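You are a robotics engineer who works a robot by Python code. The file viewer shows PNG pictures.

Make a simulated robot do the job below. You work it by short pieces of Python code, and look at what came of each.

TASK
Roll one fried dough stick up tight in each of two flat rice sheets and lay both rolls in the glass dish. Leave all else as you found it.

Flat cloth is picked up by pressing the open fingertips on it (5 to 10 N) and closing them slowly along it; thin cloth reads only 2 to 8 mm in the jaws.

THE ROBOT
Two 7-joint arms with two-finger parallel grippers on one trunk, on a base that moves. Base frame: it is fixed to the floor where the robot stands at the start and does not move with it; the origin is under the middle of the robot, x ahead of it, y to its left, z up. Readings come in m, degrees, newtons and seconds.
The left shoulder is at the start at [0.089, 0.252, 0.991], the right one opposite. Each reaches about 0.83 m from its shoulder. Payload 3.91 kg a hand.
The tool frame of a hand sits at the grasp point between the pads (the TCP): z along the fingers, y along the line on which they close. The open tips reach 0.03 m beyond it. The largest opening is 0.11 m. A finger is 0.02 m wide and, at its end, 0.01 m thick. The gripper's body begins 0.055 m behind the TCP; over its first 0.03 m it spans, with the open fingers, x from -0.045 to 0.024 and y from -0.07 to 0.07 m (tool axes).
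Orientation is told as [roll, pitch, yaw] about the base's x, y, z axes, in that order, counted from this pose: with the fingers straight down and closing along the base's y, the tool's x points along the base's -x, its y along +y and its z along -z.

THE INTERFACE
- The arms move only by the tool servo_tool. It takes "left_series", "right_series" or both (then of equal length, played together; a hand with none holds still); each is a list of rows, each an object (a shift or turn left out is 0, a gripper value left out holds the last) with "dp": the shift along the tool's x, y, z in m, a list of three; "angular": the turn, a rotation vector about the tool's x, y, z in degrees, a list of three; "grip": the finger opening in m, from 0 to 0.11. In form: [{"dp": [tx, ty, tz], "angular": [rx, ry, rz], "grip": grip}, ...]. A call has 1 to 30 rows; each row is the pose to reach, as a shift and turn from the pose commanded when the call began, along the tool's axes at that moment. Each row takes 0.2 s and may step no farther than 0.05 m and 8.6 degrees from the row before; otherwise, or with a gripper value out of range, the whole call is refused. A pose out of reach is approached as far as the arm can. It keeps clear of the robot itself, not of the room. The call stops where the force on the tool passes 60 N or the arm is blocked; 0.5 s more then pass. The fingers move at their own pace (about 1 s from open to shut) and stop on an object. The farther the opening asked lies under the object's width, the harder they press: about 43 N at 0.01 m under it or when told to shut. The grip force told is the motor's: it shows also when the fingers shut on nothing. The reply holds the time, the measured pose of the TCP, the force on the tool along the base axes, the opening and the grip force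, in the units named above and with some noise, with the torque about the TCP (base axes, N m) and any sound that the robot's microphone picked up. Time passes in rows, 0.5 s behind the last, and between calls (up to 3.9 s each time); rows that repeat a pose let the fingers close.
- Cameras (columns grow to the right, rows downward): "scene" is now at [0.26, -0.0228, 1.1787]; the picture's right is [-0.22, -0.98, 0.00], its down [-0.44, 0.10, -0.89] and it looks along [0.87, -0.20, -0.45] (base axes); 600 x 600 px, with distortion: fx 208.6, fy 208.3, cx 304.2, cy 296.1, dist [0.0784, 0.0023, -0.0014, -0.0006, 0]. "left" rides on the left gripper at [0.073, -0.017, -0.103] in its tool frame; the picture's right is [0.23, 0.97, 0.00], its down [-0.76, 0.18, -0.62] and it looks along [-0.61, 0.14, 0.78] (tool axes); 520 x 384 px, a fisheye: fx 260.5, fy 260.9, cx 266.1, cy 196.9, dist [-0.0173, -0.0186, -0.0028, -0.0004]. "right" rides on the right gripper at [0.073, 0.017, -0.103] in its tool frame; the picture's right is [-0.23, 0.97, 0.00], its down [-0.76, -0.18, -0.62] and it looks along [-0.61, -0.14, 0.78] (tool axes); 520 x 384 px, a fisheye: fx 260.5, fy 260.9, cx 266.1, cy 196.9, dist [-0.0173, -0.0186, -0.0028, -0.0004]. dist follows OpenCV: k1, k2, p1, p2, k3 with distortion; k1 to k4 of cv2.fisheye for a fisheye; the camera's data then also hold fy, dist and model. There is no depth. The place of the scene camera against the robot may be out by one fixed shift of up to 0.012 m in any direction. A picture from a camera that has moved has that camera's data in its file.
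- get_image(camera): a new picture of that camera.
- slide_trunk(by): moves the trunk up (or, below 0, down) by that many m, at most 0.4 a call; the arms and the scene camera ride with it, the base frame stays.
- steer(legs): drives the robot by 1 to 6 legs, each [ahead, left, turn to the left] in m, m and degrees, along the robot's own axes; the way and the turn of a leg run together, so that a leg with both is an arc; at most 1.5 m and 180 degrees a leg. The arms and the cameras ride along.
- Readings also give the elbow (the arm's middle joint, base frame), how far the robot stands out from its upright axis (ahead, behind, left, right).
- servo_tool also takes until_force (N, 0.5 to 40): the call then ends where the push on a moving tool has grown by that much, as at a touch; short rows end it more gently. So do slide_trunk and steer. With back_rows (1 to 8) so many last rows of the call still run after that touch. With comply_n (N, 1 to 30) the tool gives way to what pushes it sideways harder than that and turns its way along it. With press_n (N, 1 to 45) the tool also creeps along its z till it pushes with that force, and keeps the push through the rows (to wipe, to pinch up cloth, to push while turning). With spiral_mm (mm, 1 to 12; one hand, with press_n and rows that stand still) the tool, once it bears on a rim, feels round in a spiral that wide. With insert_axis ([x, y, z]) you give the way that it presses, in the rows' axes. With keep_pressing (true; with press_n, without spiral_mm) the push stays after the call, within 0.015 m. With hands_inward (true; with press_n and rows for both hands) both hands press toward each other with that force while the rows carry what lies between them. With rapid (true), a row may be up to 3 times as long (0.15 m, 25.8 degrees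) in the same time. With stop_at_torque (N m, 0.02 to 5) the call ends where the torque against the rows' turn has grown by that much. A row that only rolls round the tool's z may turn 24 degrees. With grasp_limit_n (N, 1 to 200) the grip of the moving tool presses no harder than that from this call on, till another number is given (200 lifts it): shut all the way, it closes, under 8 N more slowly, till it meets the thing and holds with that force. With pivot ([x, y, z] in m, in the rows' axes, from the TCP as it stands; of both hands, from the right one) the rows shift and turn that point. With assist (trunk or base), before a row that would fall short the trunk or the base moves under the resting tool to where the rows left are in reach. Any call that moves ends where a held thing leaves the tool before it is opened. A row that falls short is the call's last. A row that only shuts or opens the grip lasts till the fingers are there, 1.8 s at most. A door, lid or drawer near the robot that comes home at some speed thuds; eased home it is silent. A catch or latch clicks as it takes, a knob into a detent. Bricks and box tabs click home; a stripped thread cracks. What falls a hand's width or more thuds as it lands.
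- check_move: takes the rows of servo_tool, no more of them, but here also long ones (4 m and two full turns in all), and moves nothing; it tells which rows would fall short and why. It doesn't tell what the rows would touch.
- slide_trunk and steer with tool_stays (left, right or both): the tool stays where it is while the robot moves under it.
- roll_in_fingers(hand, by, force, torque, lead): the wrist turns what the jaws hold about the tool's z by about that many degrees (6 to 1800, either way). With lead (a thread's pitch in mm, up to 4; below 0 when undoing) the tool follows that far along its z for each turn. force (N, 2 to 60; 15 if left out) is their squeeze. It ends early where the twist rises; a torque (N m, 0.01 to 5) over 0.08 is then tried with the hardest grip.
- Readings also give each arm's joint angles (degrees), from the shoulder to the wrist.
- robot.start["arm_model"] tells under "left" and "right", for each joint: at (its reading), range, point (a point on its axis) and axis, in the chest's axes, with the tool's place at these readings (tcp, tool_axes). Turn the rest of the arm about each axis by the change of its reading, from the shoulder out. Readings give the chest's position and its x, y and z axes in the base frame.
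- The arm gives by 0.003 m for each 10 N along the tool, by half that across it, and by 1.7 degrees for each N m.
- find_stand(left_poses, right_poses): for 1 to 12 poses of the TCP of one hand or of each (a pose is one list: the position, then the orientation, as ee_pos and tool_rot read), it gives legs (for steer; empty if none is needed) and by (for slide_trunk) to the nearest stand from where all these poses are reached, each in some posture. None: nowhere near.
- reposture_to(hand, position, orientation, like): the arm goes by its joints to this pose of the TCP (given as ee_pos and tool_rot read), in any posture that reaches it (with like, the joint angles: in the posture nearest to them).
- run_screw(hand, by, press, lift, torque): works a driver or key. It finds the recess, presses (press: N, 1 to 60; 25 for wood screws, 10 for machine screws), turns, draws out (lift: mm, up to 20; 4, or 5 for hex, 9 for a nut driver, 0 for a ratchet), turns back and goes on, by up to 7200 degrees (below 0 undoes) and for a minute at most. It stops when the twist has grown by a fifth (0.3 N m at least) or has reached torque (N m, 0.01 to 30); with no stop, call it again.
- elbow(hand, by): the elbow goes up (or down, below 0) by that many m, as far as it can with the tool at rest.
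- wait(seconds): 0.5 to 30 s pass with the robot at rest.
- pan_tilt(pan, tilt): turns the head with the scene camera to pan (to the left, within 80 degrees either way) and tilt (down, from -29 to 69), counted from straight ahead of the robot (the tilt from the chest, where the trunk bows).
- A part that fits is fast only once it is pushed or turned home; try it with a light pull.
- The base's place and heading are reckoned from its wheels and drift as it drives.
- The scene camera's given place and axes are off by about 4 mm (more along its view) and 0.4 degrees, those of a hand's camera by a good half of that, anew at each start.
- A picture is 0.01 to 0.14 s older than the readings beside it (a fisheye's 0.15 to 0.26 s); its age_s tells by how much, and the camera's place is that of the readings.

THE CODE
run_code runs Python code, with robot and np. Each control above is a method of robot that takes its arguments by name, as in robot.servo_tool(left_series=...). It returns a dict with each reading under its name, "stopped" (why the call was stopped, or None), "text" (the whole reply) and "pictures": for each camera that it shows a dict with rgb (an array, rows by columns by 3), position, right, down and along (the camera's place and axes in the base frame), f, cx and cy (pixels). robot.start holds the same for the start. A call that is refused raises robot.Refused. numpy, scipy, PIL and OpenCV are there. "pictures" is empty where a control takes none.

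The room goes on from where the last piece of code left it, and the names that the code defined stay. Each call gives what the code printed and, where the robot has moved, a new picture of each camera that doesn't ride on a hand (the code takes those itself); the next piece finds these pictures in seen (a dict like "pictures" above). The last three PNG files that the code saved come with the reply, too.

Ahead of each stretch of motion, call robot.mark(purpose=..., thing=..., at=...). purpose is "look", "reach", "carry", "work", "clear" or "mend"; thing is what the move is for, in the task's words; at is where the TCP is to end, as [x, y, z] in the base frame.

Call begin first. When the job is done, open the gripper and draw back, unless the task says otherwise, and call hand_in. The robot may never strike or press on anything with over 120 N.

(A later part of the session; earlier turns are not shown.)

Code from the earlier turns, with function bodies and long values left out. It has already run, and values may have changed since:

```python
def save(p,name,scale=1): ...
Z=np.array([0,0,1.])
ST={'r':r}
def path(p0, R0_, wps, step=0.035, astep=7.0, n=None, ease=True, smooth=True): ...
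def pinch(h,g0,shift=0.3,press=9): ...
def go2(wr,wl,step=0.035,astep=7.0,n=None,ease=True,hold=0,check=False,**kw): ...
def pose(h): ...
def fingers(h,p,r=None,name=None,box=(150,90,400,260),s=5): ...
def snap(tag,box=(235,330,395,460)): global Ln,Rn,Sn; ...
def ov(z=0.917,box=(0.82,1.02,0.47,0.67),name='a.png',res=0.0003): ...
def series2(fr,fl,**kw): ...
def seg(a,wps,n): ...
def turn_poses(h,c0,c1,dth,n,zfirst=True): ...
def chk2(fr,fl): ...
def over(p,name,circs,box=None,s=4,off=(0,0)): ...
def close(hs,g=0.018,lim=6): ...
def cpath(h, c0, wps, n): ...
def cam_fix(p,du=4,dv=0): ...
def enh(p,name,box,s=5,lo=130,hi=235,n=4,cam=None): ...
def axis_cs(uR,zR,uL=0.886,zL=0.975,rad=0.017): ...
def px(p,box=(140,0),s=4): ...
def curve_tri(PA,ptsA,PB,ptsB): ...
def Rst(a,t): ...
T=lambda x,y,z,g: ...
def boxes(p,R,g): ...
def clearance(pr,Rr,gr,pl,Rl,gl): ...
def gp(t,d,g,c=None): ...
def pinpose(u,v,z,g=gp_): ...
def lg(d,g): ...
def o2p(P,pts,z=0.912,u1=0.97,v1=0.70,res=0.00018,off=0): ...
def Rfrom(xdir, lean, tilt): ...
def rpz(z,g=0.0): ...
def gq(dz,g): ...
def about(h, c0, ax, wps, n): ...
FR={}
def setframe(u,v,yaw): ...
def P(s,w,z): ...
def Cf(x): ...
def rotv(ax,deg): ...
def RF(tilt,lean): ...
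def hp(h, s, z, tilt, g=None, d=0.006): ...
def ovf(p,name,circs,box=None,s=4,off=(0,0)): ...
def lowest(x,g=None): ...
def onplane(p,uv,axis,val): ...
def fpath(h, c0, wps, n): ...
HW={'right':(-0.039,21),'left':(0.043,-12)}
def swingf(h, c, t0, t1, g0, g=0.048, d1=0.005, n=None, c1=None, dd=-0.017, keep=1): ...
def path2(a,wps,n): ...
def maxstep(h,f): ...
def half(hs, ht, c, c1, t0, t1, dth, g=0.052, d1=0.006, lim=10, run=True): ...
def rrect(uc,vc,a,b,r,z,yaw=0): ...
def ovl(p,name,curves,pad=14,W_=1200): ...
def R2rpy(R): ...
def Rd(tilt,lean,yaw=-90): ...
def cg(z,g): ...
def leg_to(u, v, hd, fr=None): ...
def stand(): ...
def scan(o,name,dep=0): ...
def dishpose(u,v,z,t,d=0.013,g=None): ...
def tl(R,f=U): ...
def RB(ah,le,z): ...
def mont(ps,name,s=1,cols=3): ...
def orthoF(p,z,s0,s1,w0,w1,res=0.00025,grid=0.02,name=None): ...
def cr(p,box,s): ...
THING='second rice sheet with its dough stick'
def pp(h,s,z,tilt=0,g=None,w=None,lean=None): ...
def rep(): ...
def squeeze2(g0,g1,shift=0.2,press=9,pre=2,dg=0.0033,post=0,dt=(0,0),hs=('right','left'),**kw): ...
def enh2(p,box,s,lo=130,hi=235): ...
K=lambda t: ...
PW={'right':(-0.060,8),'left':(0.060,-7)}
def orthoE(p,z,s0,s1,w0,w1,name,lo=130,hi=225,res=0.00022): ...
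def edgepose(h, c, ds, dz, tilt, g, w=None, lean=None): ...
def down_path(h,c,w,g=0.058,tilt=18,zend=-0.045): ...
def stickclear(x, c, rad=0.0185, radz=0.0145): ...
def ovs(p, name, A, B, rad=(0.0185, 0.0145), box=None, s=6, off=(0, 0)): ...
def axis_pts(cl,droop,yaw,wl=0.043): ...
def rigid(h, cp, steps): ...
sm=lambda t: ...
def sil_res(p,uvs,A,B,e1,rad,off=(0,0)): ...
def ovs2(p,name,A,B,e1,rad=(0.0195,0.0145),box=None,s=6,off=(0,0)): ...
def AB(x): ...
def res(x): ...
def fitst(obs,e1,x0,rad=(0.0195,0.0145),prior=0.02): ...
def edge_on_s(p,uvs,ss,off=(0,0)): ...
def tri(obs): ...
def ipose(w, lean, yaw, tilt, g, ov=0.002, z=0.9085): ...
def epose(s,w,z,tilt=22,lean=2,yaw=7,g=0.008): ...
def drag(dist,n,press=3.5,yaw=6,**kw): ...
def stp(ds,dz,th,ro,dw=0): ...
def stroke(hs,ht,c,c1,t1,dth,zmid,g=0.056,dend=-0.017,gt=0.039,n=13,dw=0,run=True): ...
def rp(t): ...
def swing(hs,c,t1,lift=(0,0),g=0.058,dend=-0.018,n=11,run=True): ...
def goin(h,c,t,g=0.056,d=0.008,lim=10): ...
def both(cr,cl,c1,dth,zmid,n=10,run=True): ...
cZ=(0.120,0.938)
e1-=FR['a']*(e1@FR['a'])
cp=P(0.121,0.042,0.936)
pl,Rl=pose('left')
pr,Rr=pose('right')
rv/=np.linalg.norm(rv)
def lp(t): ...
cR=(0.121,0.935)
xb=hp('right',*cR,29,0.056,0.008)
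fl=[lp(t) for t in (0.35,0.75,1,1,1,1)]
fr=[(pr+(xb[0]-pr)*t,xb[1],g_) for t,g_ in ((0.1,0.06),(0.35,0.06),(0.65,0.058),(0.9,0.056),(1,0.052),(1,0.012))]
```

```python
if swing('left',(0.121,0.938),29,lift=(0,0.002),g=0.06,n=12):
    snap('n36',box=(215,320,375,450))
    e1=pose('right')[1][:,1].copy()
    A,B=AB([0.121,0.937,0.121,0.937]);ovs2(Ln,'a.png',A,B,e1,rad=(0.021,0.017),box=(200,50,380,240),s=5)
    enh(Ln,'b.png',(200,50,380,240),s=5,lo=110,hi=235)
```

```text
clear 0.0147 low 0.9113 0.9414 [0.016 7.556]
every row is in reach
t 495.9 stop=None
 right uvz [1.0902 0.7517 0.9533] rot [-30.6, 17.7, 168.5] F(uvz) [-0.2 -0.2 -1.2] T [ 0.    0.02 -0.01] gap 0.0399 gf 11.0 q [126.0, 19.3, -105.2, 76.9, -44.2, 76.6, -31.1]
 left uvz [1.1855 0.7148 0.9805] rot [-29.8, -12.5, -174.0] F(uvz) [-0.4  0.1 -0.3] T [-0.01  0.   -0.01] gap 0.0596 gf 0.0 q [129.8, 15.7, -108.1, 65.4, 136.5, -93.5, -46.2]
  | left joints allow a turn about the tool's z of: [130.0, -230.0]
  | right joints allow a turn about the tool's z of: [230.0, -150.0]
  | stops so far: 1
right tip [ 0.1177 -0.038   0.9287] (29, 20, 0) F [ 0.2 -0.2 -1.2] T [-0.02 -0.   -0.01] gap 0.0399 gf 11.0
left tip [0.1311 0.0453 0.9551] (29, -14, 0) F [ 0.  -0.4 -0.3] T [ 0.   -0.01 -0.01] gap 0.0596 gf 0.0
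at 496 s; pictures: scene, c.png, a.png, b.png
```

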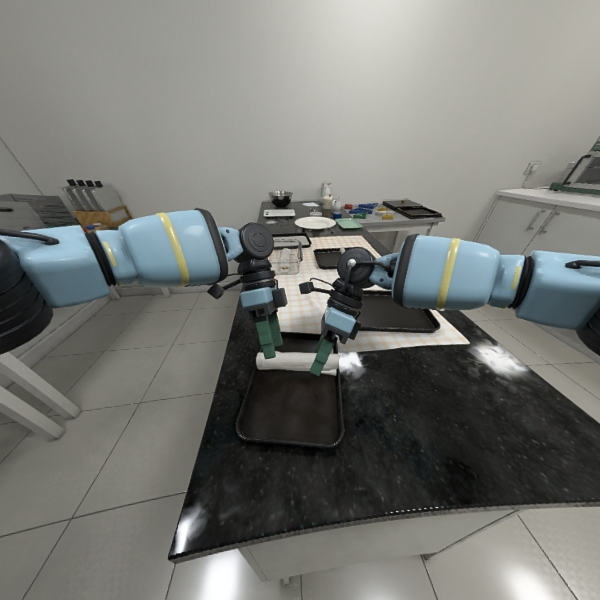

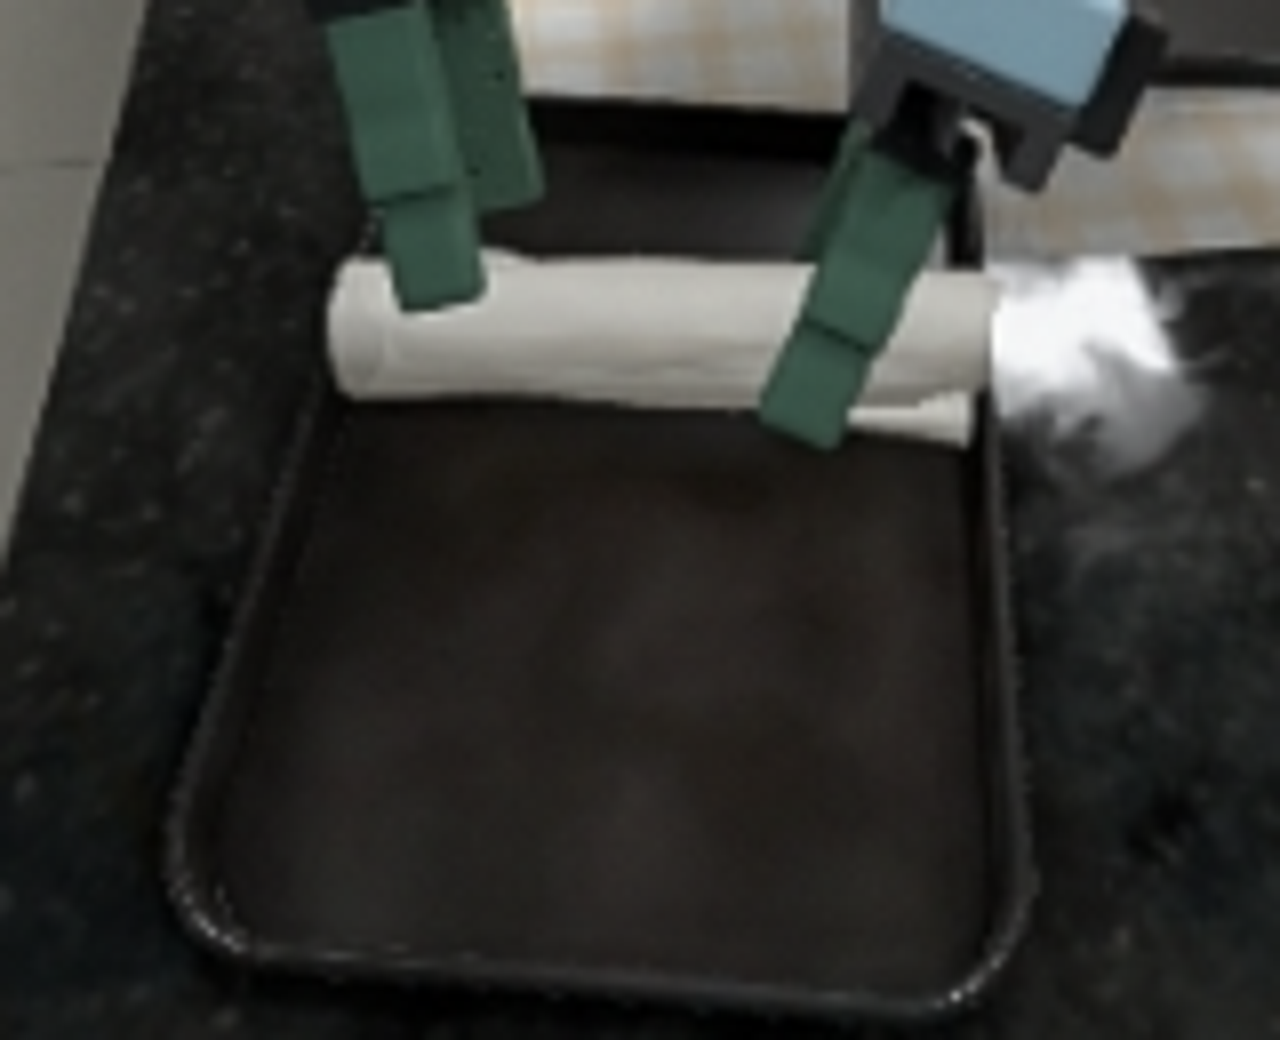

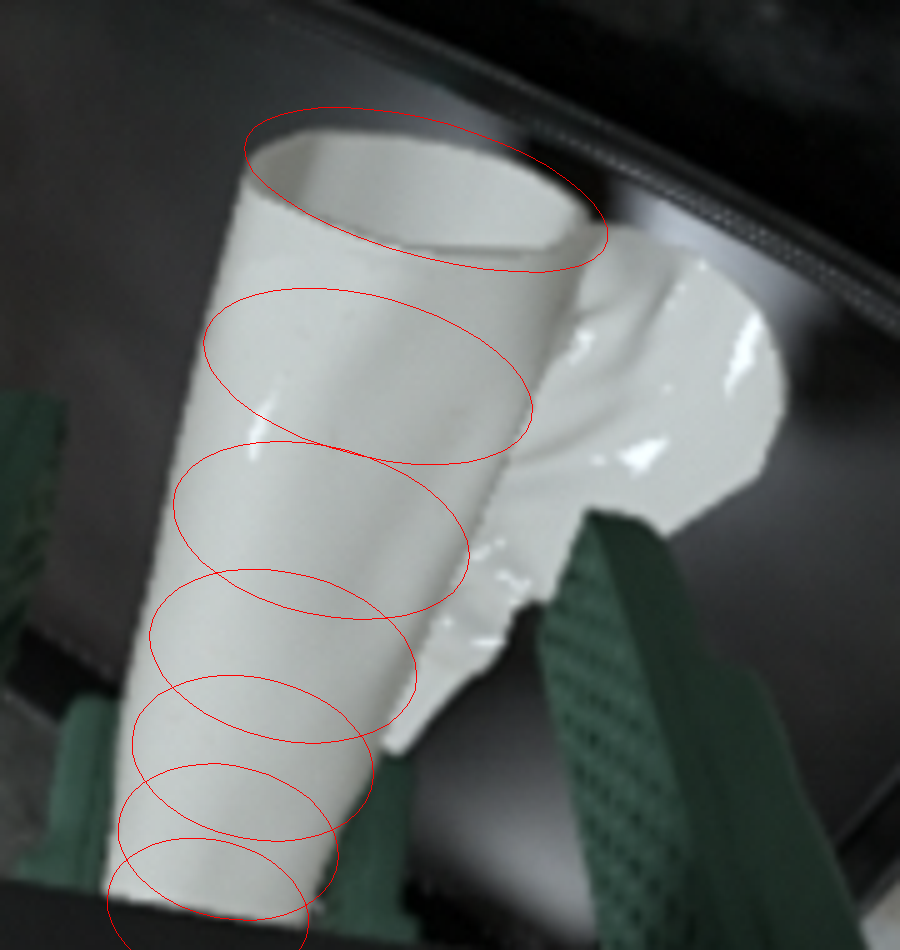

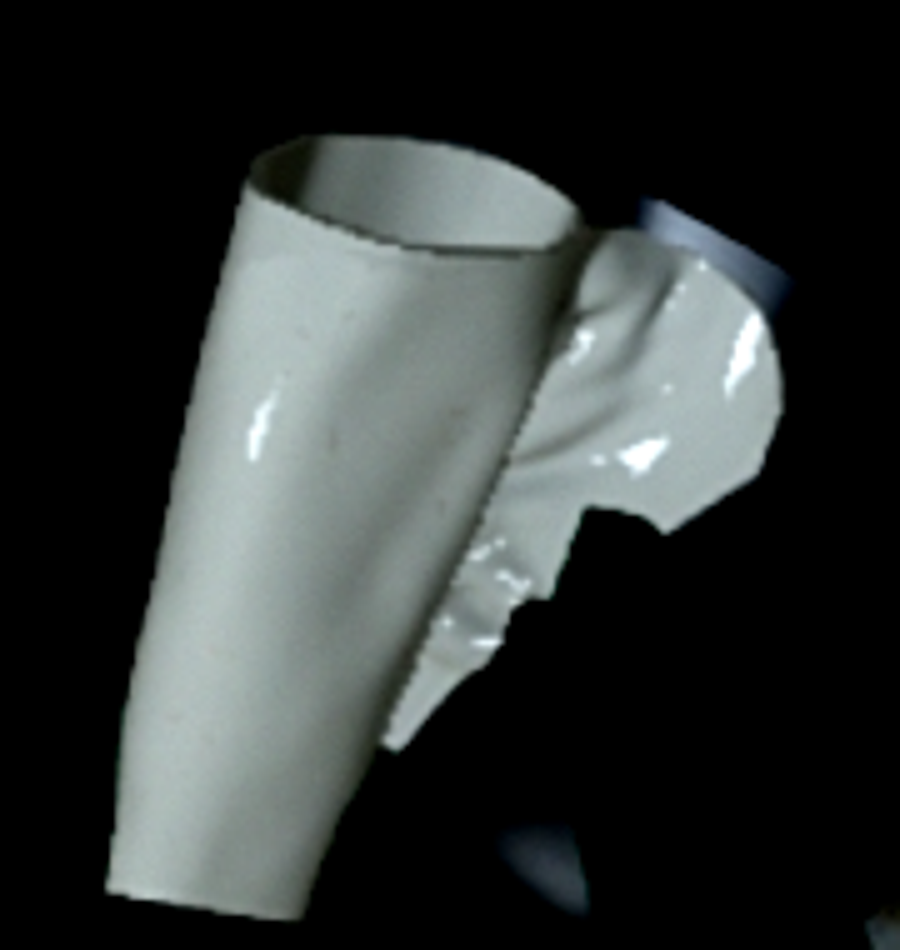

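```python
cL=(0.1215,0.937);cR=(0.121,0.937)
if goin('left',cL,29,g=0.054,d=0.008):
    if ST['r']['left_finger_gap']>0.028:
        both(cR,cL,(0.119,0.937),-70,0.934,n=11)
snap('n37',box=(215,320,375,450))
```

```text
low (0.9099, 0.9631)
t 498.9 stop=None
 right uvz [1.0898 0.7515 0.9541] rot [-30.7, 17.9, 168.5] F(uvz) [0.4 3.4 1.7] T [ 0.01 -0.05  0.17] gap 0.0398 gf 9.8 q [126.4, 19.5, -104.9, 77.0, -43.9, 76.8, -31.0]
 left uvz [1.184  0.73   0.9563] rot [-29.4, -12.1, -174.2] F(uvz) [ 1.8 -2.7 -0.1] T [-0.04 -0.03  0.04] gap 0.0396 gf 10.5 q [129.6, 16.7, -110.2, 70.7, 136.1, -88.8, -44.8]
  | left joints allow a turn about the tool's z of: [140.0, -230.0]
  | stops so far: 1
right tip [ 0.118  -0.0383  0.9296] (29, 21, 0) F [-3.4 -0.4  1.7] T [0.05 0.02 0.17] gap 0.0398 gf 9.8
left tip [0.1169 0.0406 0.9307] (29, -14, 0) F [ 2.3  2.3 -0.1] T [ 0.04 -0.03  0.04] gap 0.0396 gf 10.5
clear 0.0208 low 0.9085 0.9342 [3.000e-03 7.933e+00]
every row is in reach
t 501.8 stop=stopped in row 11 (left hand): the held thing left the tool; the commanded pose is now the measured one
 right uvz [1.0957 0.7766 0.9521] rot [41.6, 15.7, -167.7] F(uvz) [-0.4  1.5 -0.8] T [0.   0.   0.02] gap 0.0279 gf 7.3 q [145.2, 19.9, -123.4, 126.9, -134.9, 54.9, 36.2]
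 left uvz [1.1905 0.7566 0.9512] rot [40.7, -11.0, 169.9] F(uvz) [ 0.3 -0.8  0.6] T [-0.03  0.01  0.04] gap 0.0271 gf 5.8 q [142.8, 31.3, -122.5, 129.0, 46.7, -52.5, 17.6]
  | left joints allow a turn about the tool's z of: [220.0, -250.0]
  | right joints allow a turn about the tool's z of: [200.0, -250.0]
  | stops so far: 1
  | stopped in row 11 (left hand): the held thing left the tool; the commanded pose is now the measured one
right tip [ 0.1238 -0.0384  0.9305] (-40, 21, 0) F [-1.4 -0.7 -0.8] T [0.   0.   0.02] gap 0.0279 gf 7.3
left tip [0.1221 0.0406 0.9289] (-40, -14, 0) F [0.7 0.5 0.6] T [ 0.   -0.03  0.04] gap 0.0271 gf 5.8
at 502 s; pictures: scene, a.png, b.png, c.png
```

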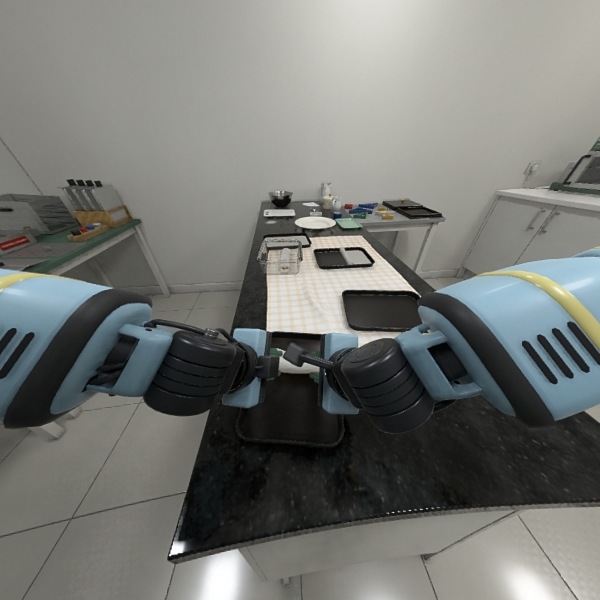

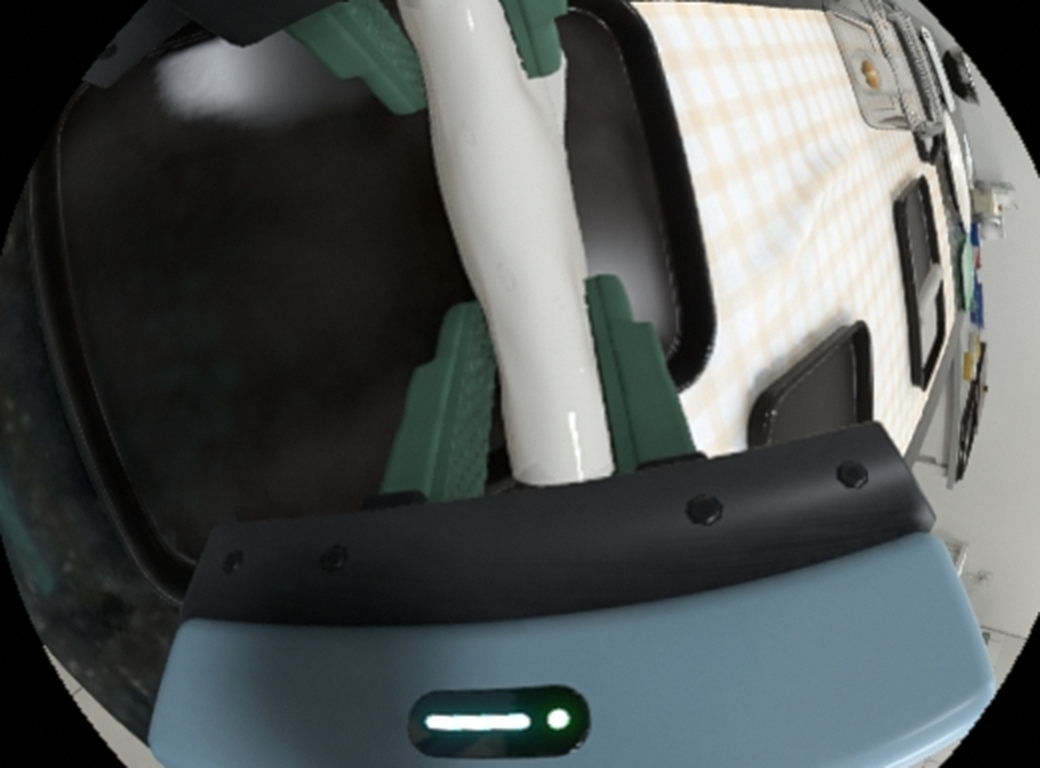

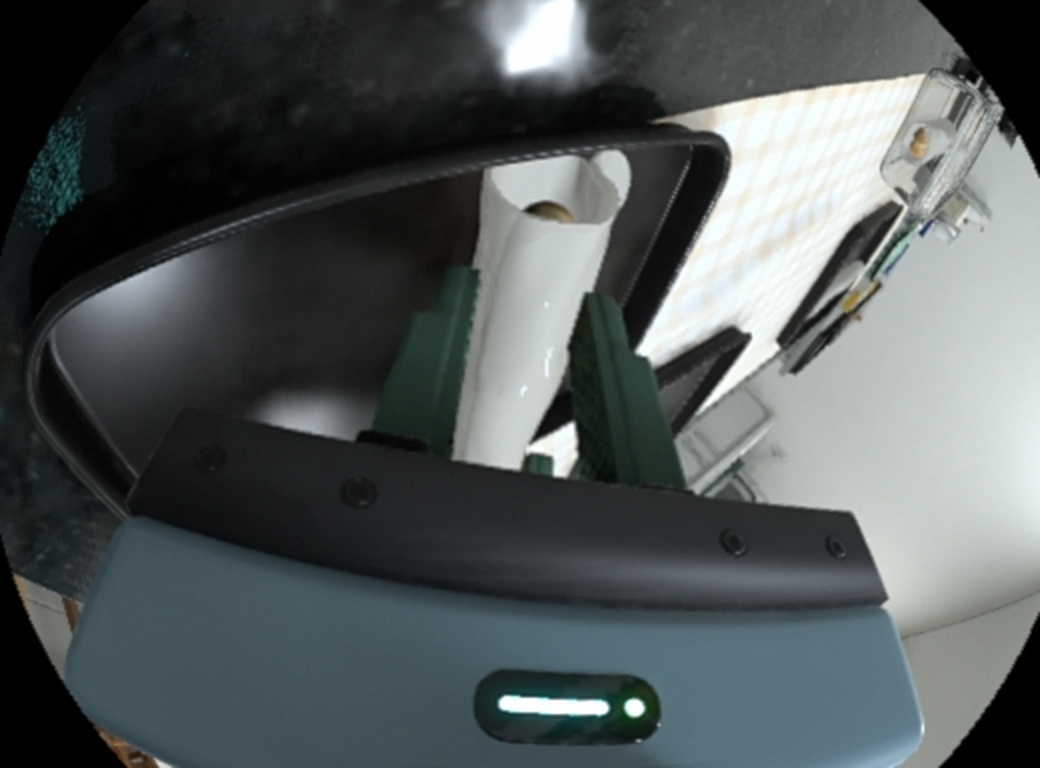

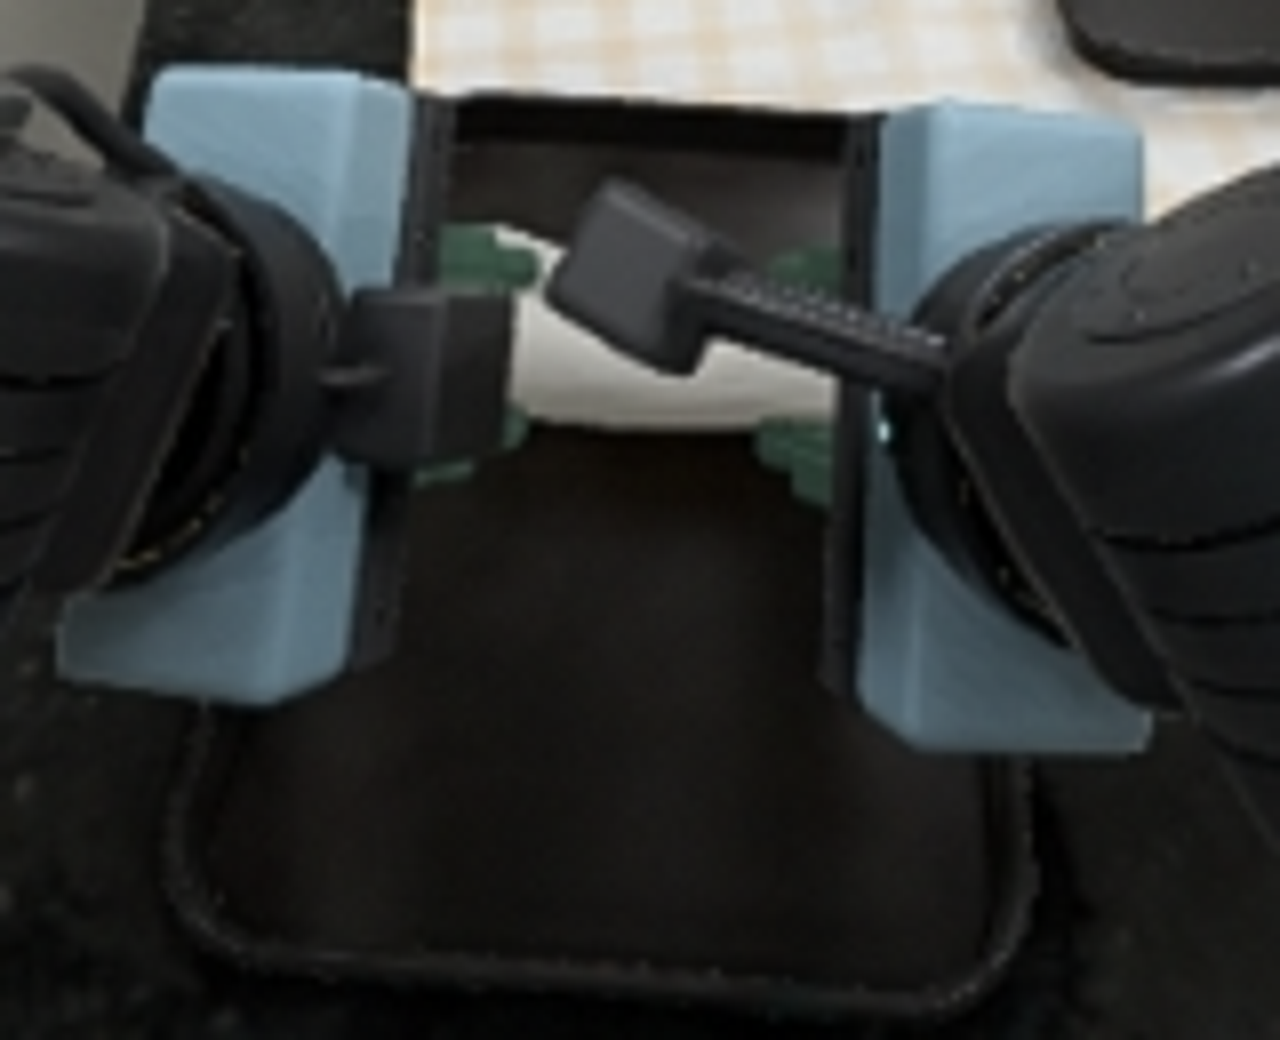

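```python
if swing('right',(0.125,0.932),24,g=0.058,n=12):
    snap('n38',box=(215,320,375,450))
    enh(Rn,'a.png',(180,0,380,250),s=4,lo=90,hi=215)
```

```text
clear 0.0219 low 0.9109 0.9377 [0.012 6.667]
every row is in reach
t 504.7 stop=None
 right uvz [1.0765 0.7436 0.9765] rot [-25.7, 19.4, 169.9] F(uvz) [-0.8 -0.  -0.5] T [ 0.02  0.05 -0.04] gap 0.0575 gf 0.1 q [130.0, 21.4, -106.2, 78.8, -44.6, 75.0, -32.3]
 left uvz [1.1904 0.7567 0.9513] rot [40.8, -11.0, 169.8] F(uvz) [ 0.3 -0.5  0.9] T [-0.   -0.01  0.03] gap 0.0265 gf 11.0 q [142.9, 31.3, -122.5, 129.0, 46.7, -52.5, 17.5]
  | right joints allow a turn about the tool's z of: [230.0, -150.0]
  | stops so far: 1
right tip [ 0.1309 -0.0491  0.951 ] (24, 21, 0) F [ 0.2 -0.8 -0.5] T [-0.05  0.01 -0.04] gap 0.0575 gf 0.1
left tip [0.122  0.0405 0.929 ] (-40, -14, 0) F [0.4 0.4 0.9] T [0.01 0.   0.03] gap 0.0265 gf 11.0
at 505 s; pictures: scene, b.png, c.png, a.png
```

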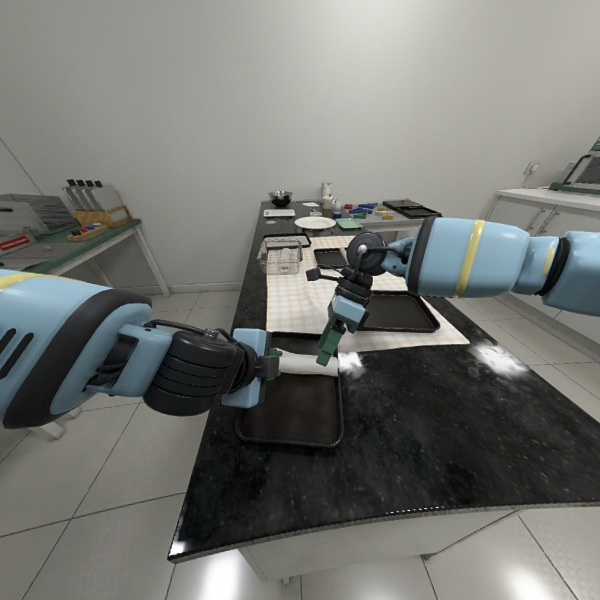

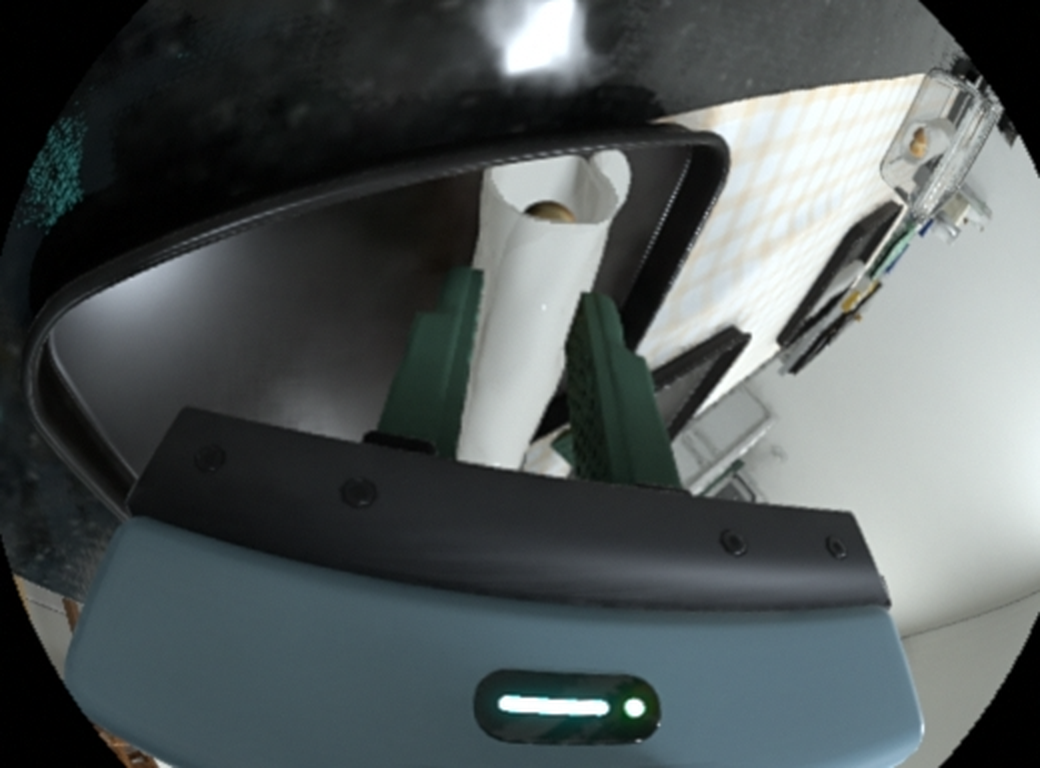

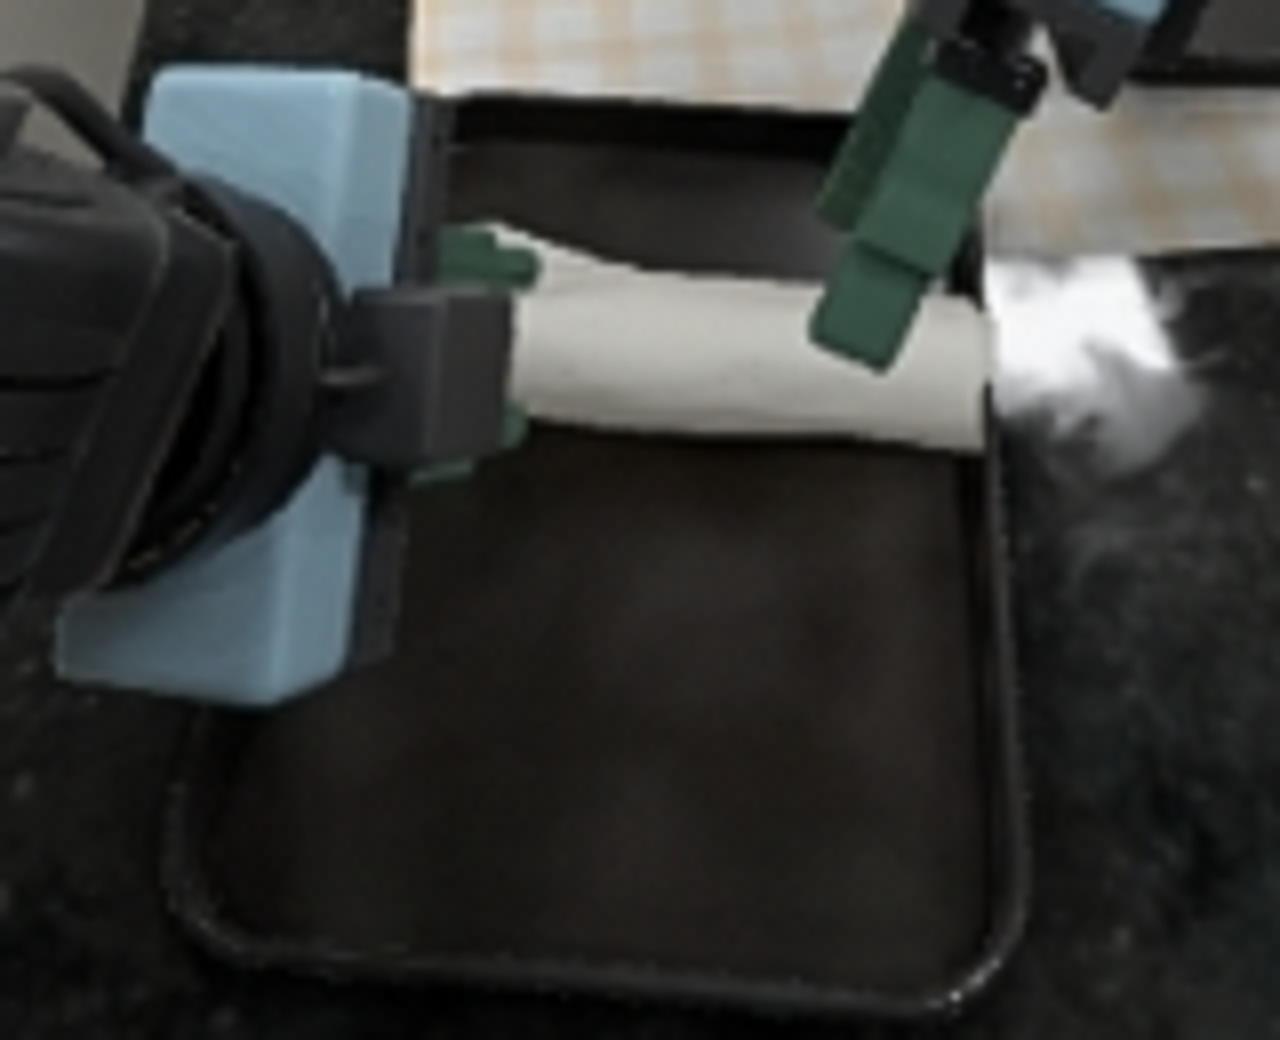

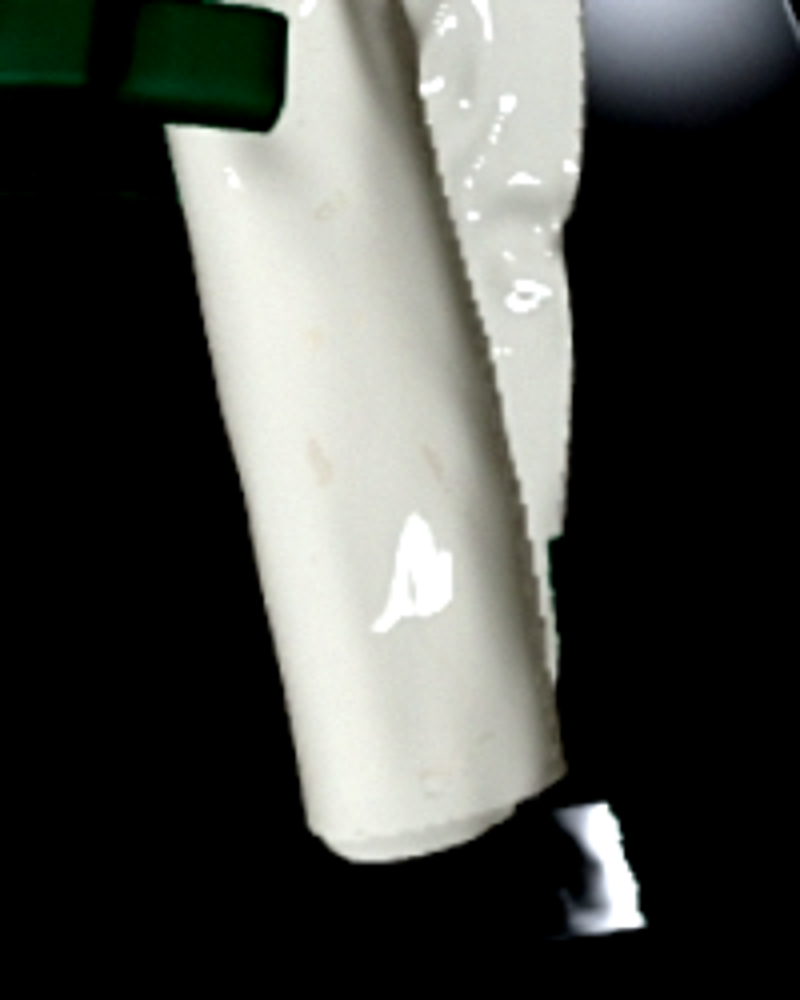

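```python
orthoE(Rn,0.906,0.07,0.2,-0.1,0.1,'a.png',lo=100,hi=225)
enh(Ln,'b.png',(225,55,335,175),s=8,lo=90,hi=215)
e1=pose('left')[1][:,2].copy();e1-=FR['a']*(e1@FR['a'])
x=fitst([(Rn,[(180+430/4,130/4),(180+485/4,320/4),(180+535/4,560/4),(180+560/4,740/4),(180+170/4,140/4),(180+235/4,460/4),(180+280/4,680/4),(180+305/4,810/4)],(0,0),1),(Sn,[(215+700/8,320+275/8),(215+800/8,320+282/8),(215+950/8,320+295/8),(215+950/8,320+450/8),(215+750/8,320+437/8),(215+560/8,320+423/8)],(0,-2.5),0.6)],e1,[0.125,0.93,0.125,0.928],rad=(0.021,0.018),prior=0.1)
```

```text
[0.1264 0.9194 0.1262 0.9214] [ 1.3  3.2  3.7  3.   2.1  2.1  2.4  2.9  0.2  0.1 -0.3  1.6  1.9  1.8
  0.1 -1.1  0.1 -0.7]
at 505 s; pictures: a.png, b.png
```

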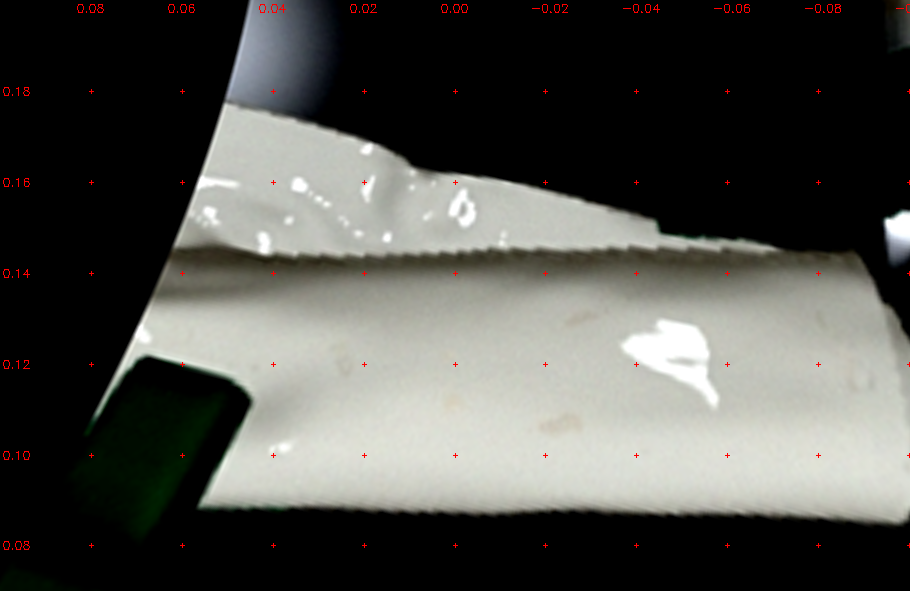

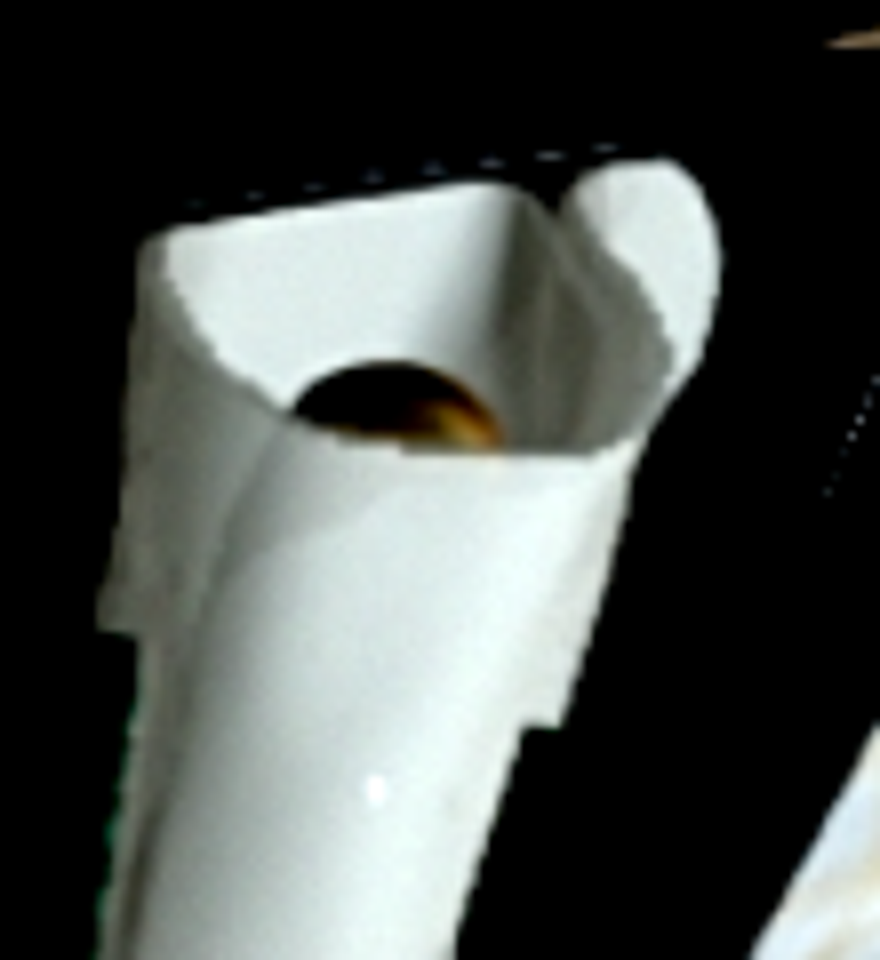

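```python
cA=(0.125,0.925);g=0.06
pl,Rl=pose('left');pr,Rr=pose('right');up=Rl[:,1]
fl=[(pl+up*0.0045,Rl,0.04),(pl+up*0.008-0.012*Rl[:,2],Rl,0.056)]+[hp('left',*cA,t,g,d_) for t,d_ in zip(np.linspace(-36,8,7),[-0.026,-0.028,-0.028,-0.027,-0.025,-0.023,-0.021])]
xr=hp('right',*cA,8,g,-0.021)
fr=[(pr,Rr,0.0575)]*3+path(pr,Rr,[xr],n=6)
cl=[float(clearance(*a_,*b_)[0]) for a_,b_ in zip(fr,fl)];print(cl,min(lowest(x_) for x_ in fl),maxstep('left',fl))
if min(cl)>0.008 and chk2(fr,fl):
    robot.mark(purpose='reach',thing=THING+' (next grip for winding)',at=fl[-1][0].tolist())
    series2(fr,fl);rep();snap('n39',box=(215,320,375,450))
    A,B=AB([0.125,0.9225,0.125,0.9225]);ovs2(Rn,'a.png',A,B,FR['f'],rad=(0.022,0.018),box=(180,0,380,250),s=4)
    ovs2(Ln,'b.png',A,B,FR['f'],rad=(0.022,0.018),box=(200,50,380,240),s=5)
```

```text
[0.069, 0.0773, 0.0829, 0.0663, 0.0491, 0.038, 0.0378, 0.0396, 0.0414] (0.9107, 0.9456) [0.012 7.333]
every row is in reach
t 507.1 stop=None
 right uvz [1.0775 0.754  0.9712] rot [-8.4, 20.7, 176.0] F(uvz) [0.1 0.9 0.1] T [0.03 0.04 0.  ] gap 0.0597 gf 0.0 q [136.3, 25.3, -110.8, 94.8, -57.9, 60.1, -24.9]
 left uvz [1.1908 0.7272 0.9745] rot [-8.3, -14.0, -179.1] F(uvz) [ 0.8 -0.1  0. ] T [0.   0.   0.02] gap 0.0602 gf 0.0 q [135.7, 25.1, -109.6, 89.5, 121.8, -72.2, -38.3]
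  | left joints allow a turn about the tool's z of: [140.0, -230.0]
  | right joints allow a turn about the tool's z of: [230.0, -150.0]
  | stops so far: 1
right tip [ 0.1281 -0.0507  0.9434] (8, 21, 0) F [-0.9 -0.1  0.1] T [-0.05  0.02  0.  ] gap 0.0597 gf 0.0
left tip [0.1279 0.0477 0.9457] (8, -14, 0) F [-0.1  0.8  0. ] T [0.   0.   0.02] gap 0.0602 gf 0.0
at 507 s; pictures: scene, c.png, a.png, b.png
```

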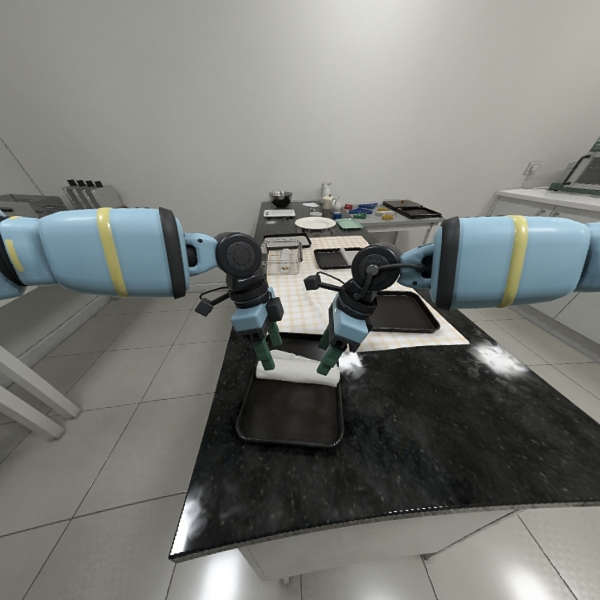

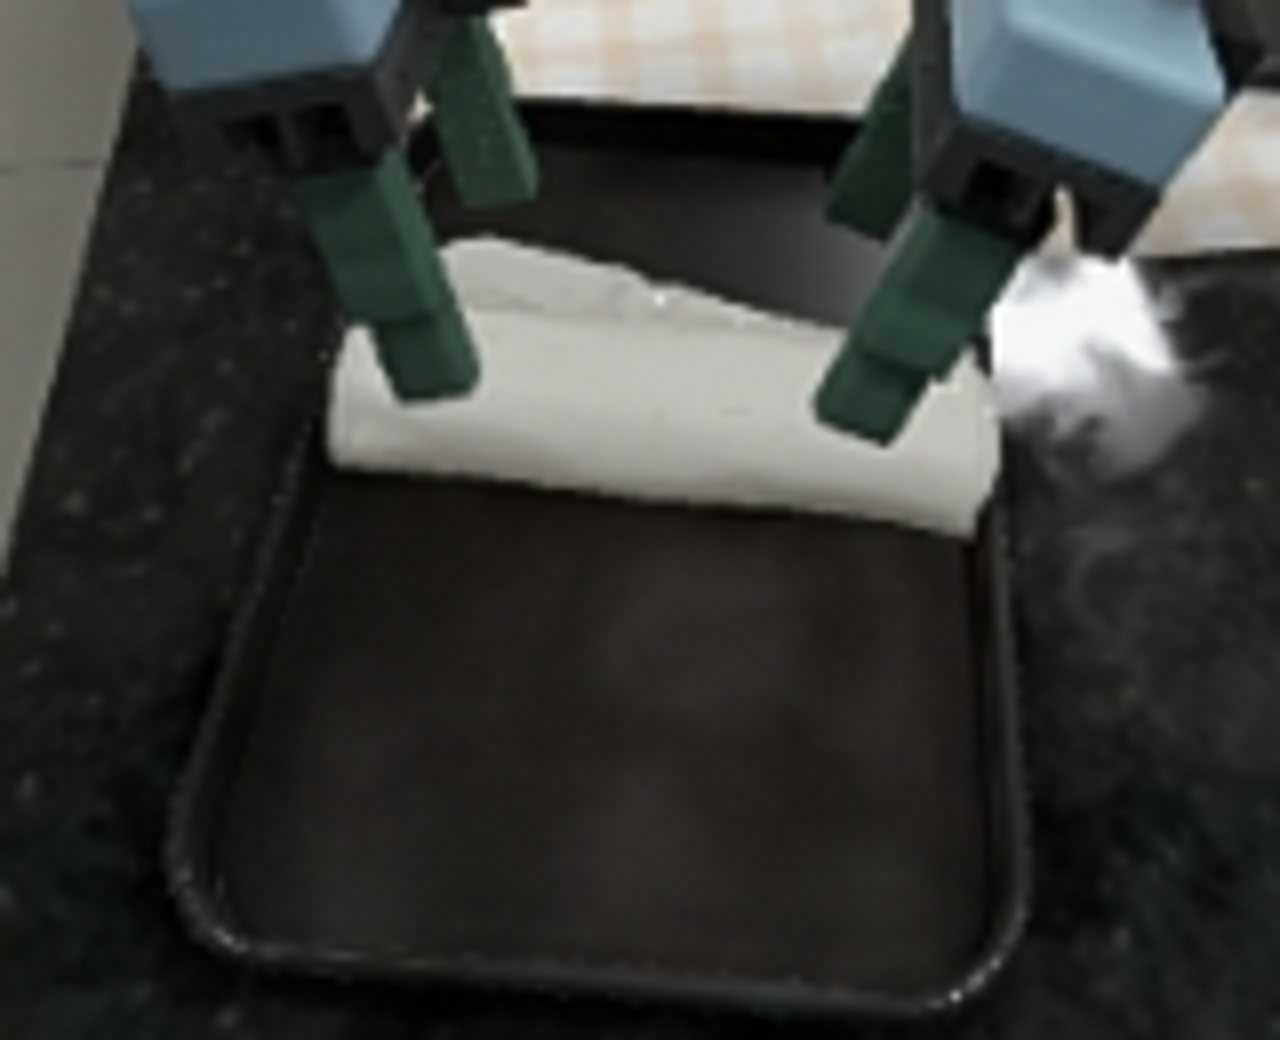

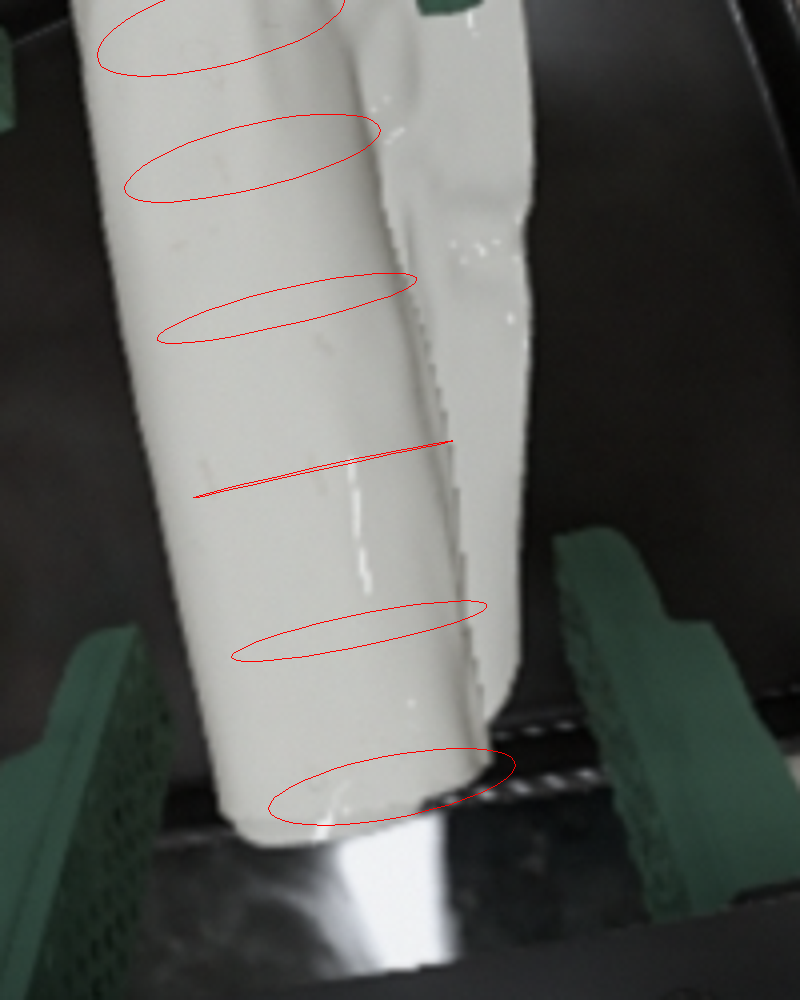

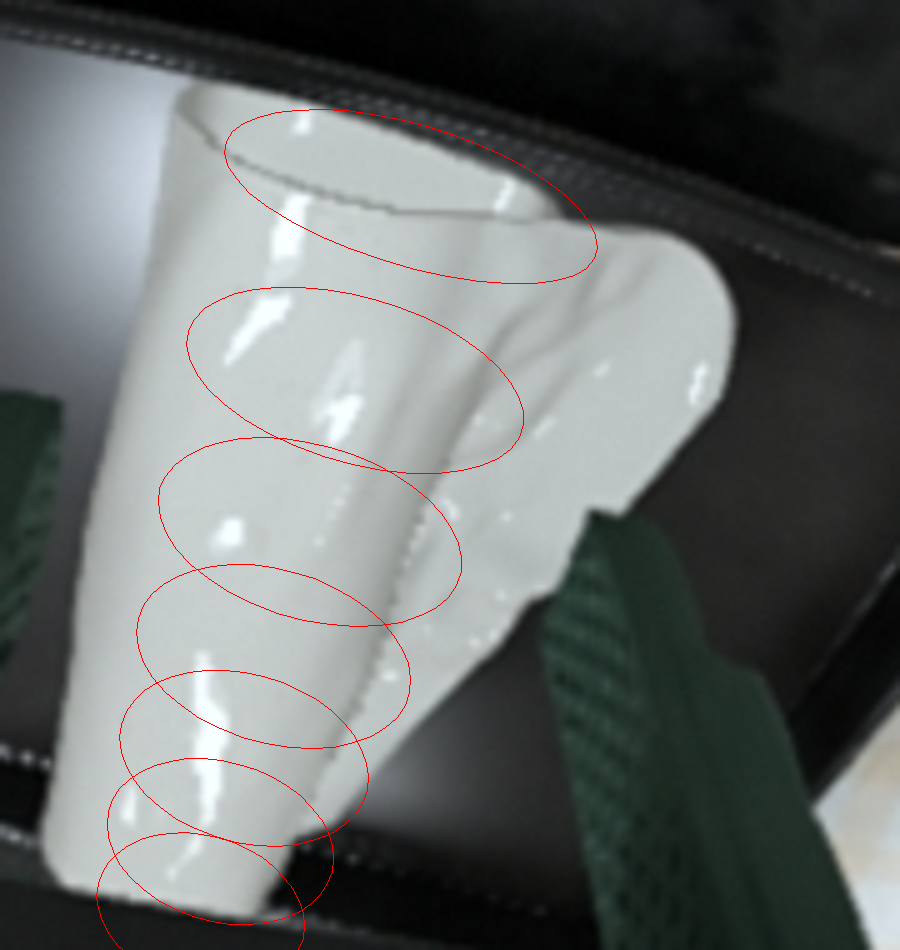

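```python
snap('m0');rep()
print(HW,PW)
```

```text
right tip [ 0.1281 -0.0507  0.9434] (8, 21, 0) F [-0.9 -0.1  0.1] T [-0.05  0.02  0.  ] gap 0.0597 gf 0.0
left tip [0.1279 0.0477 0.9457] (8, -14, 0) F [-0.1  0.8  0. ] T [0.   0.   0.02] gap 0.0602 gf 0.0
{'right': (-0.043, 21), 'left': (0.042, -14)} {'right': (-0.06, 8), 'left': (0.06, -7)}
at 507 s; pictures: a.png, b.png, c.png
```

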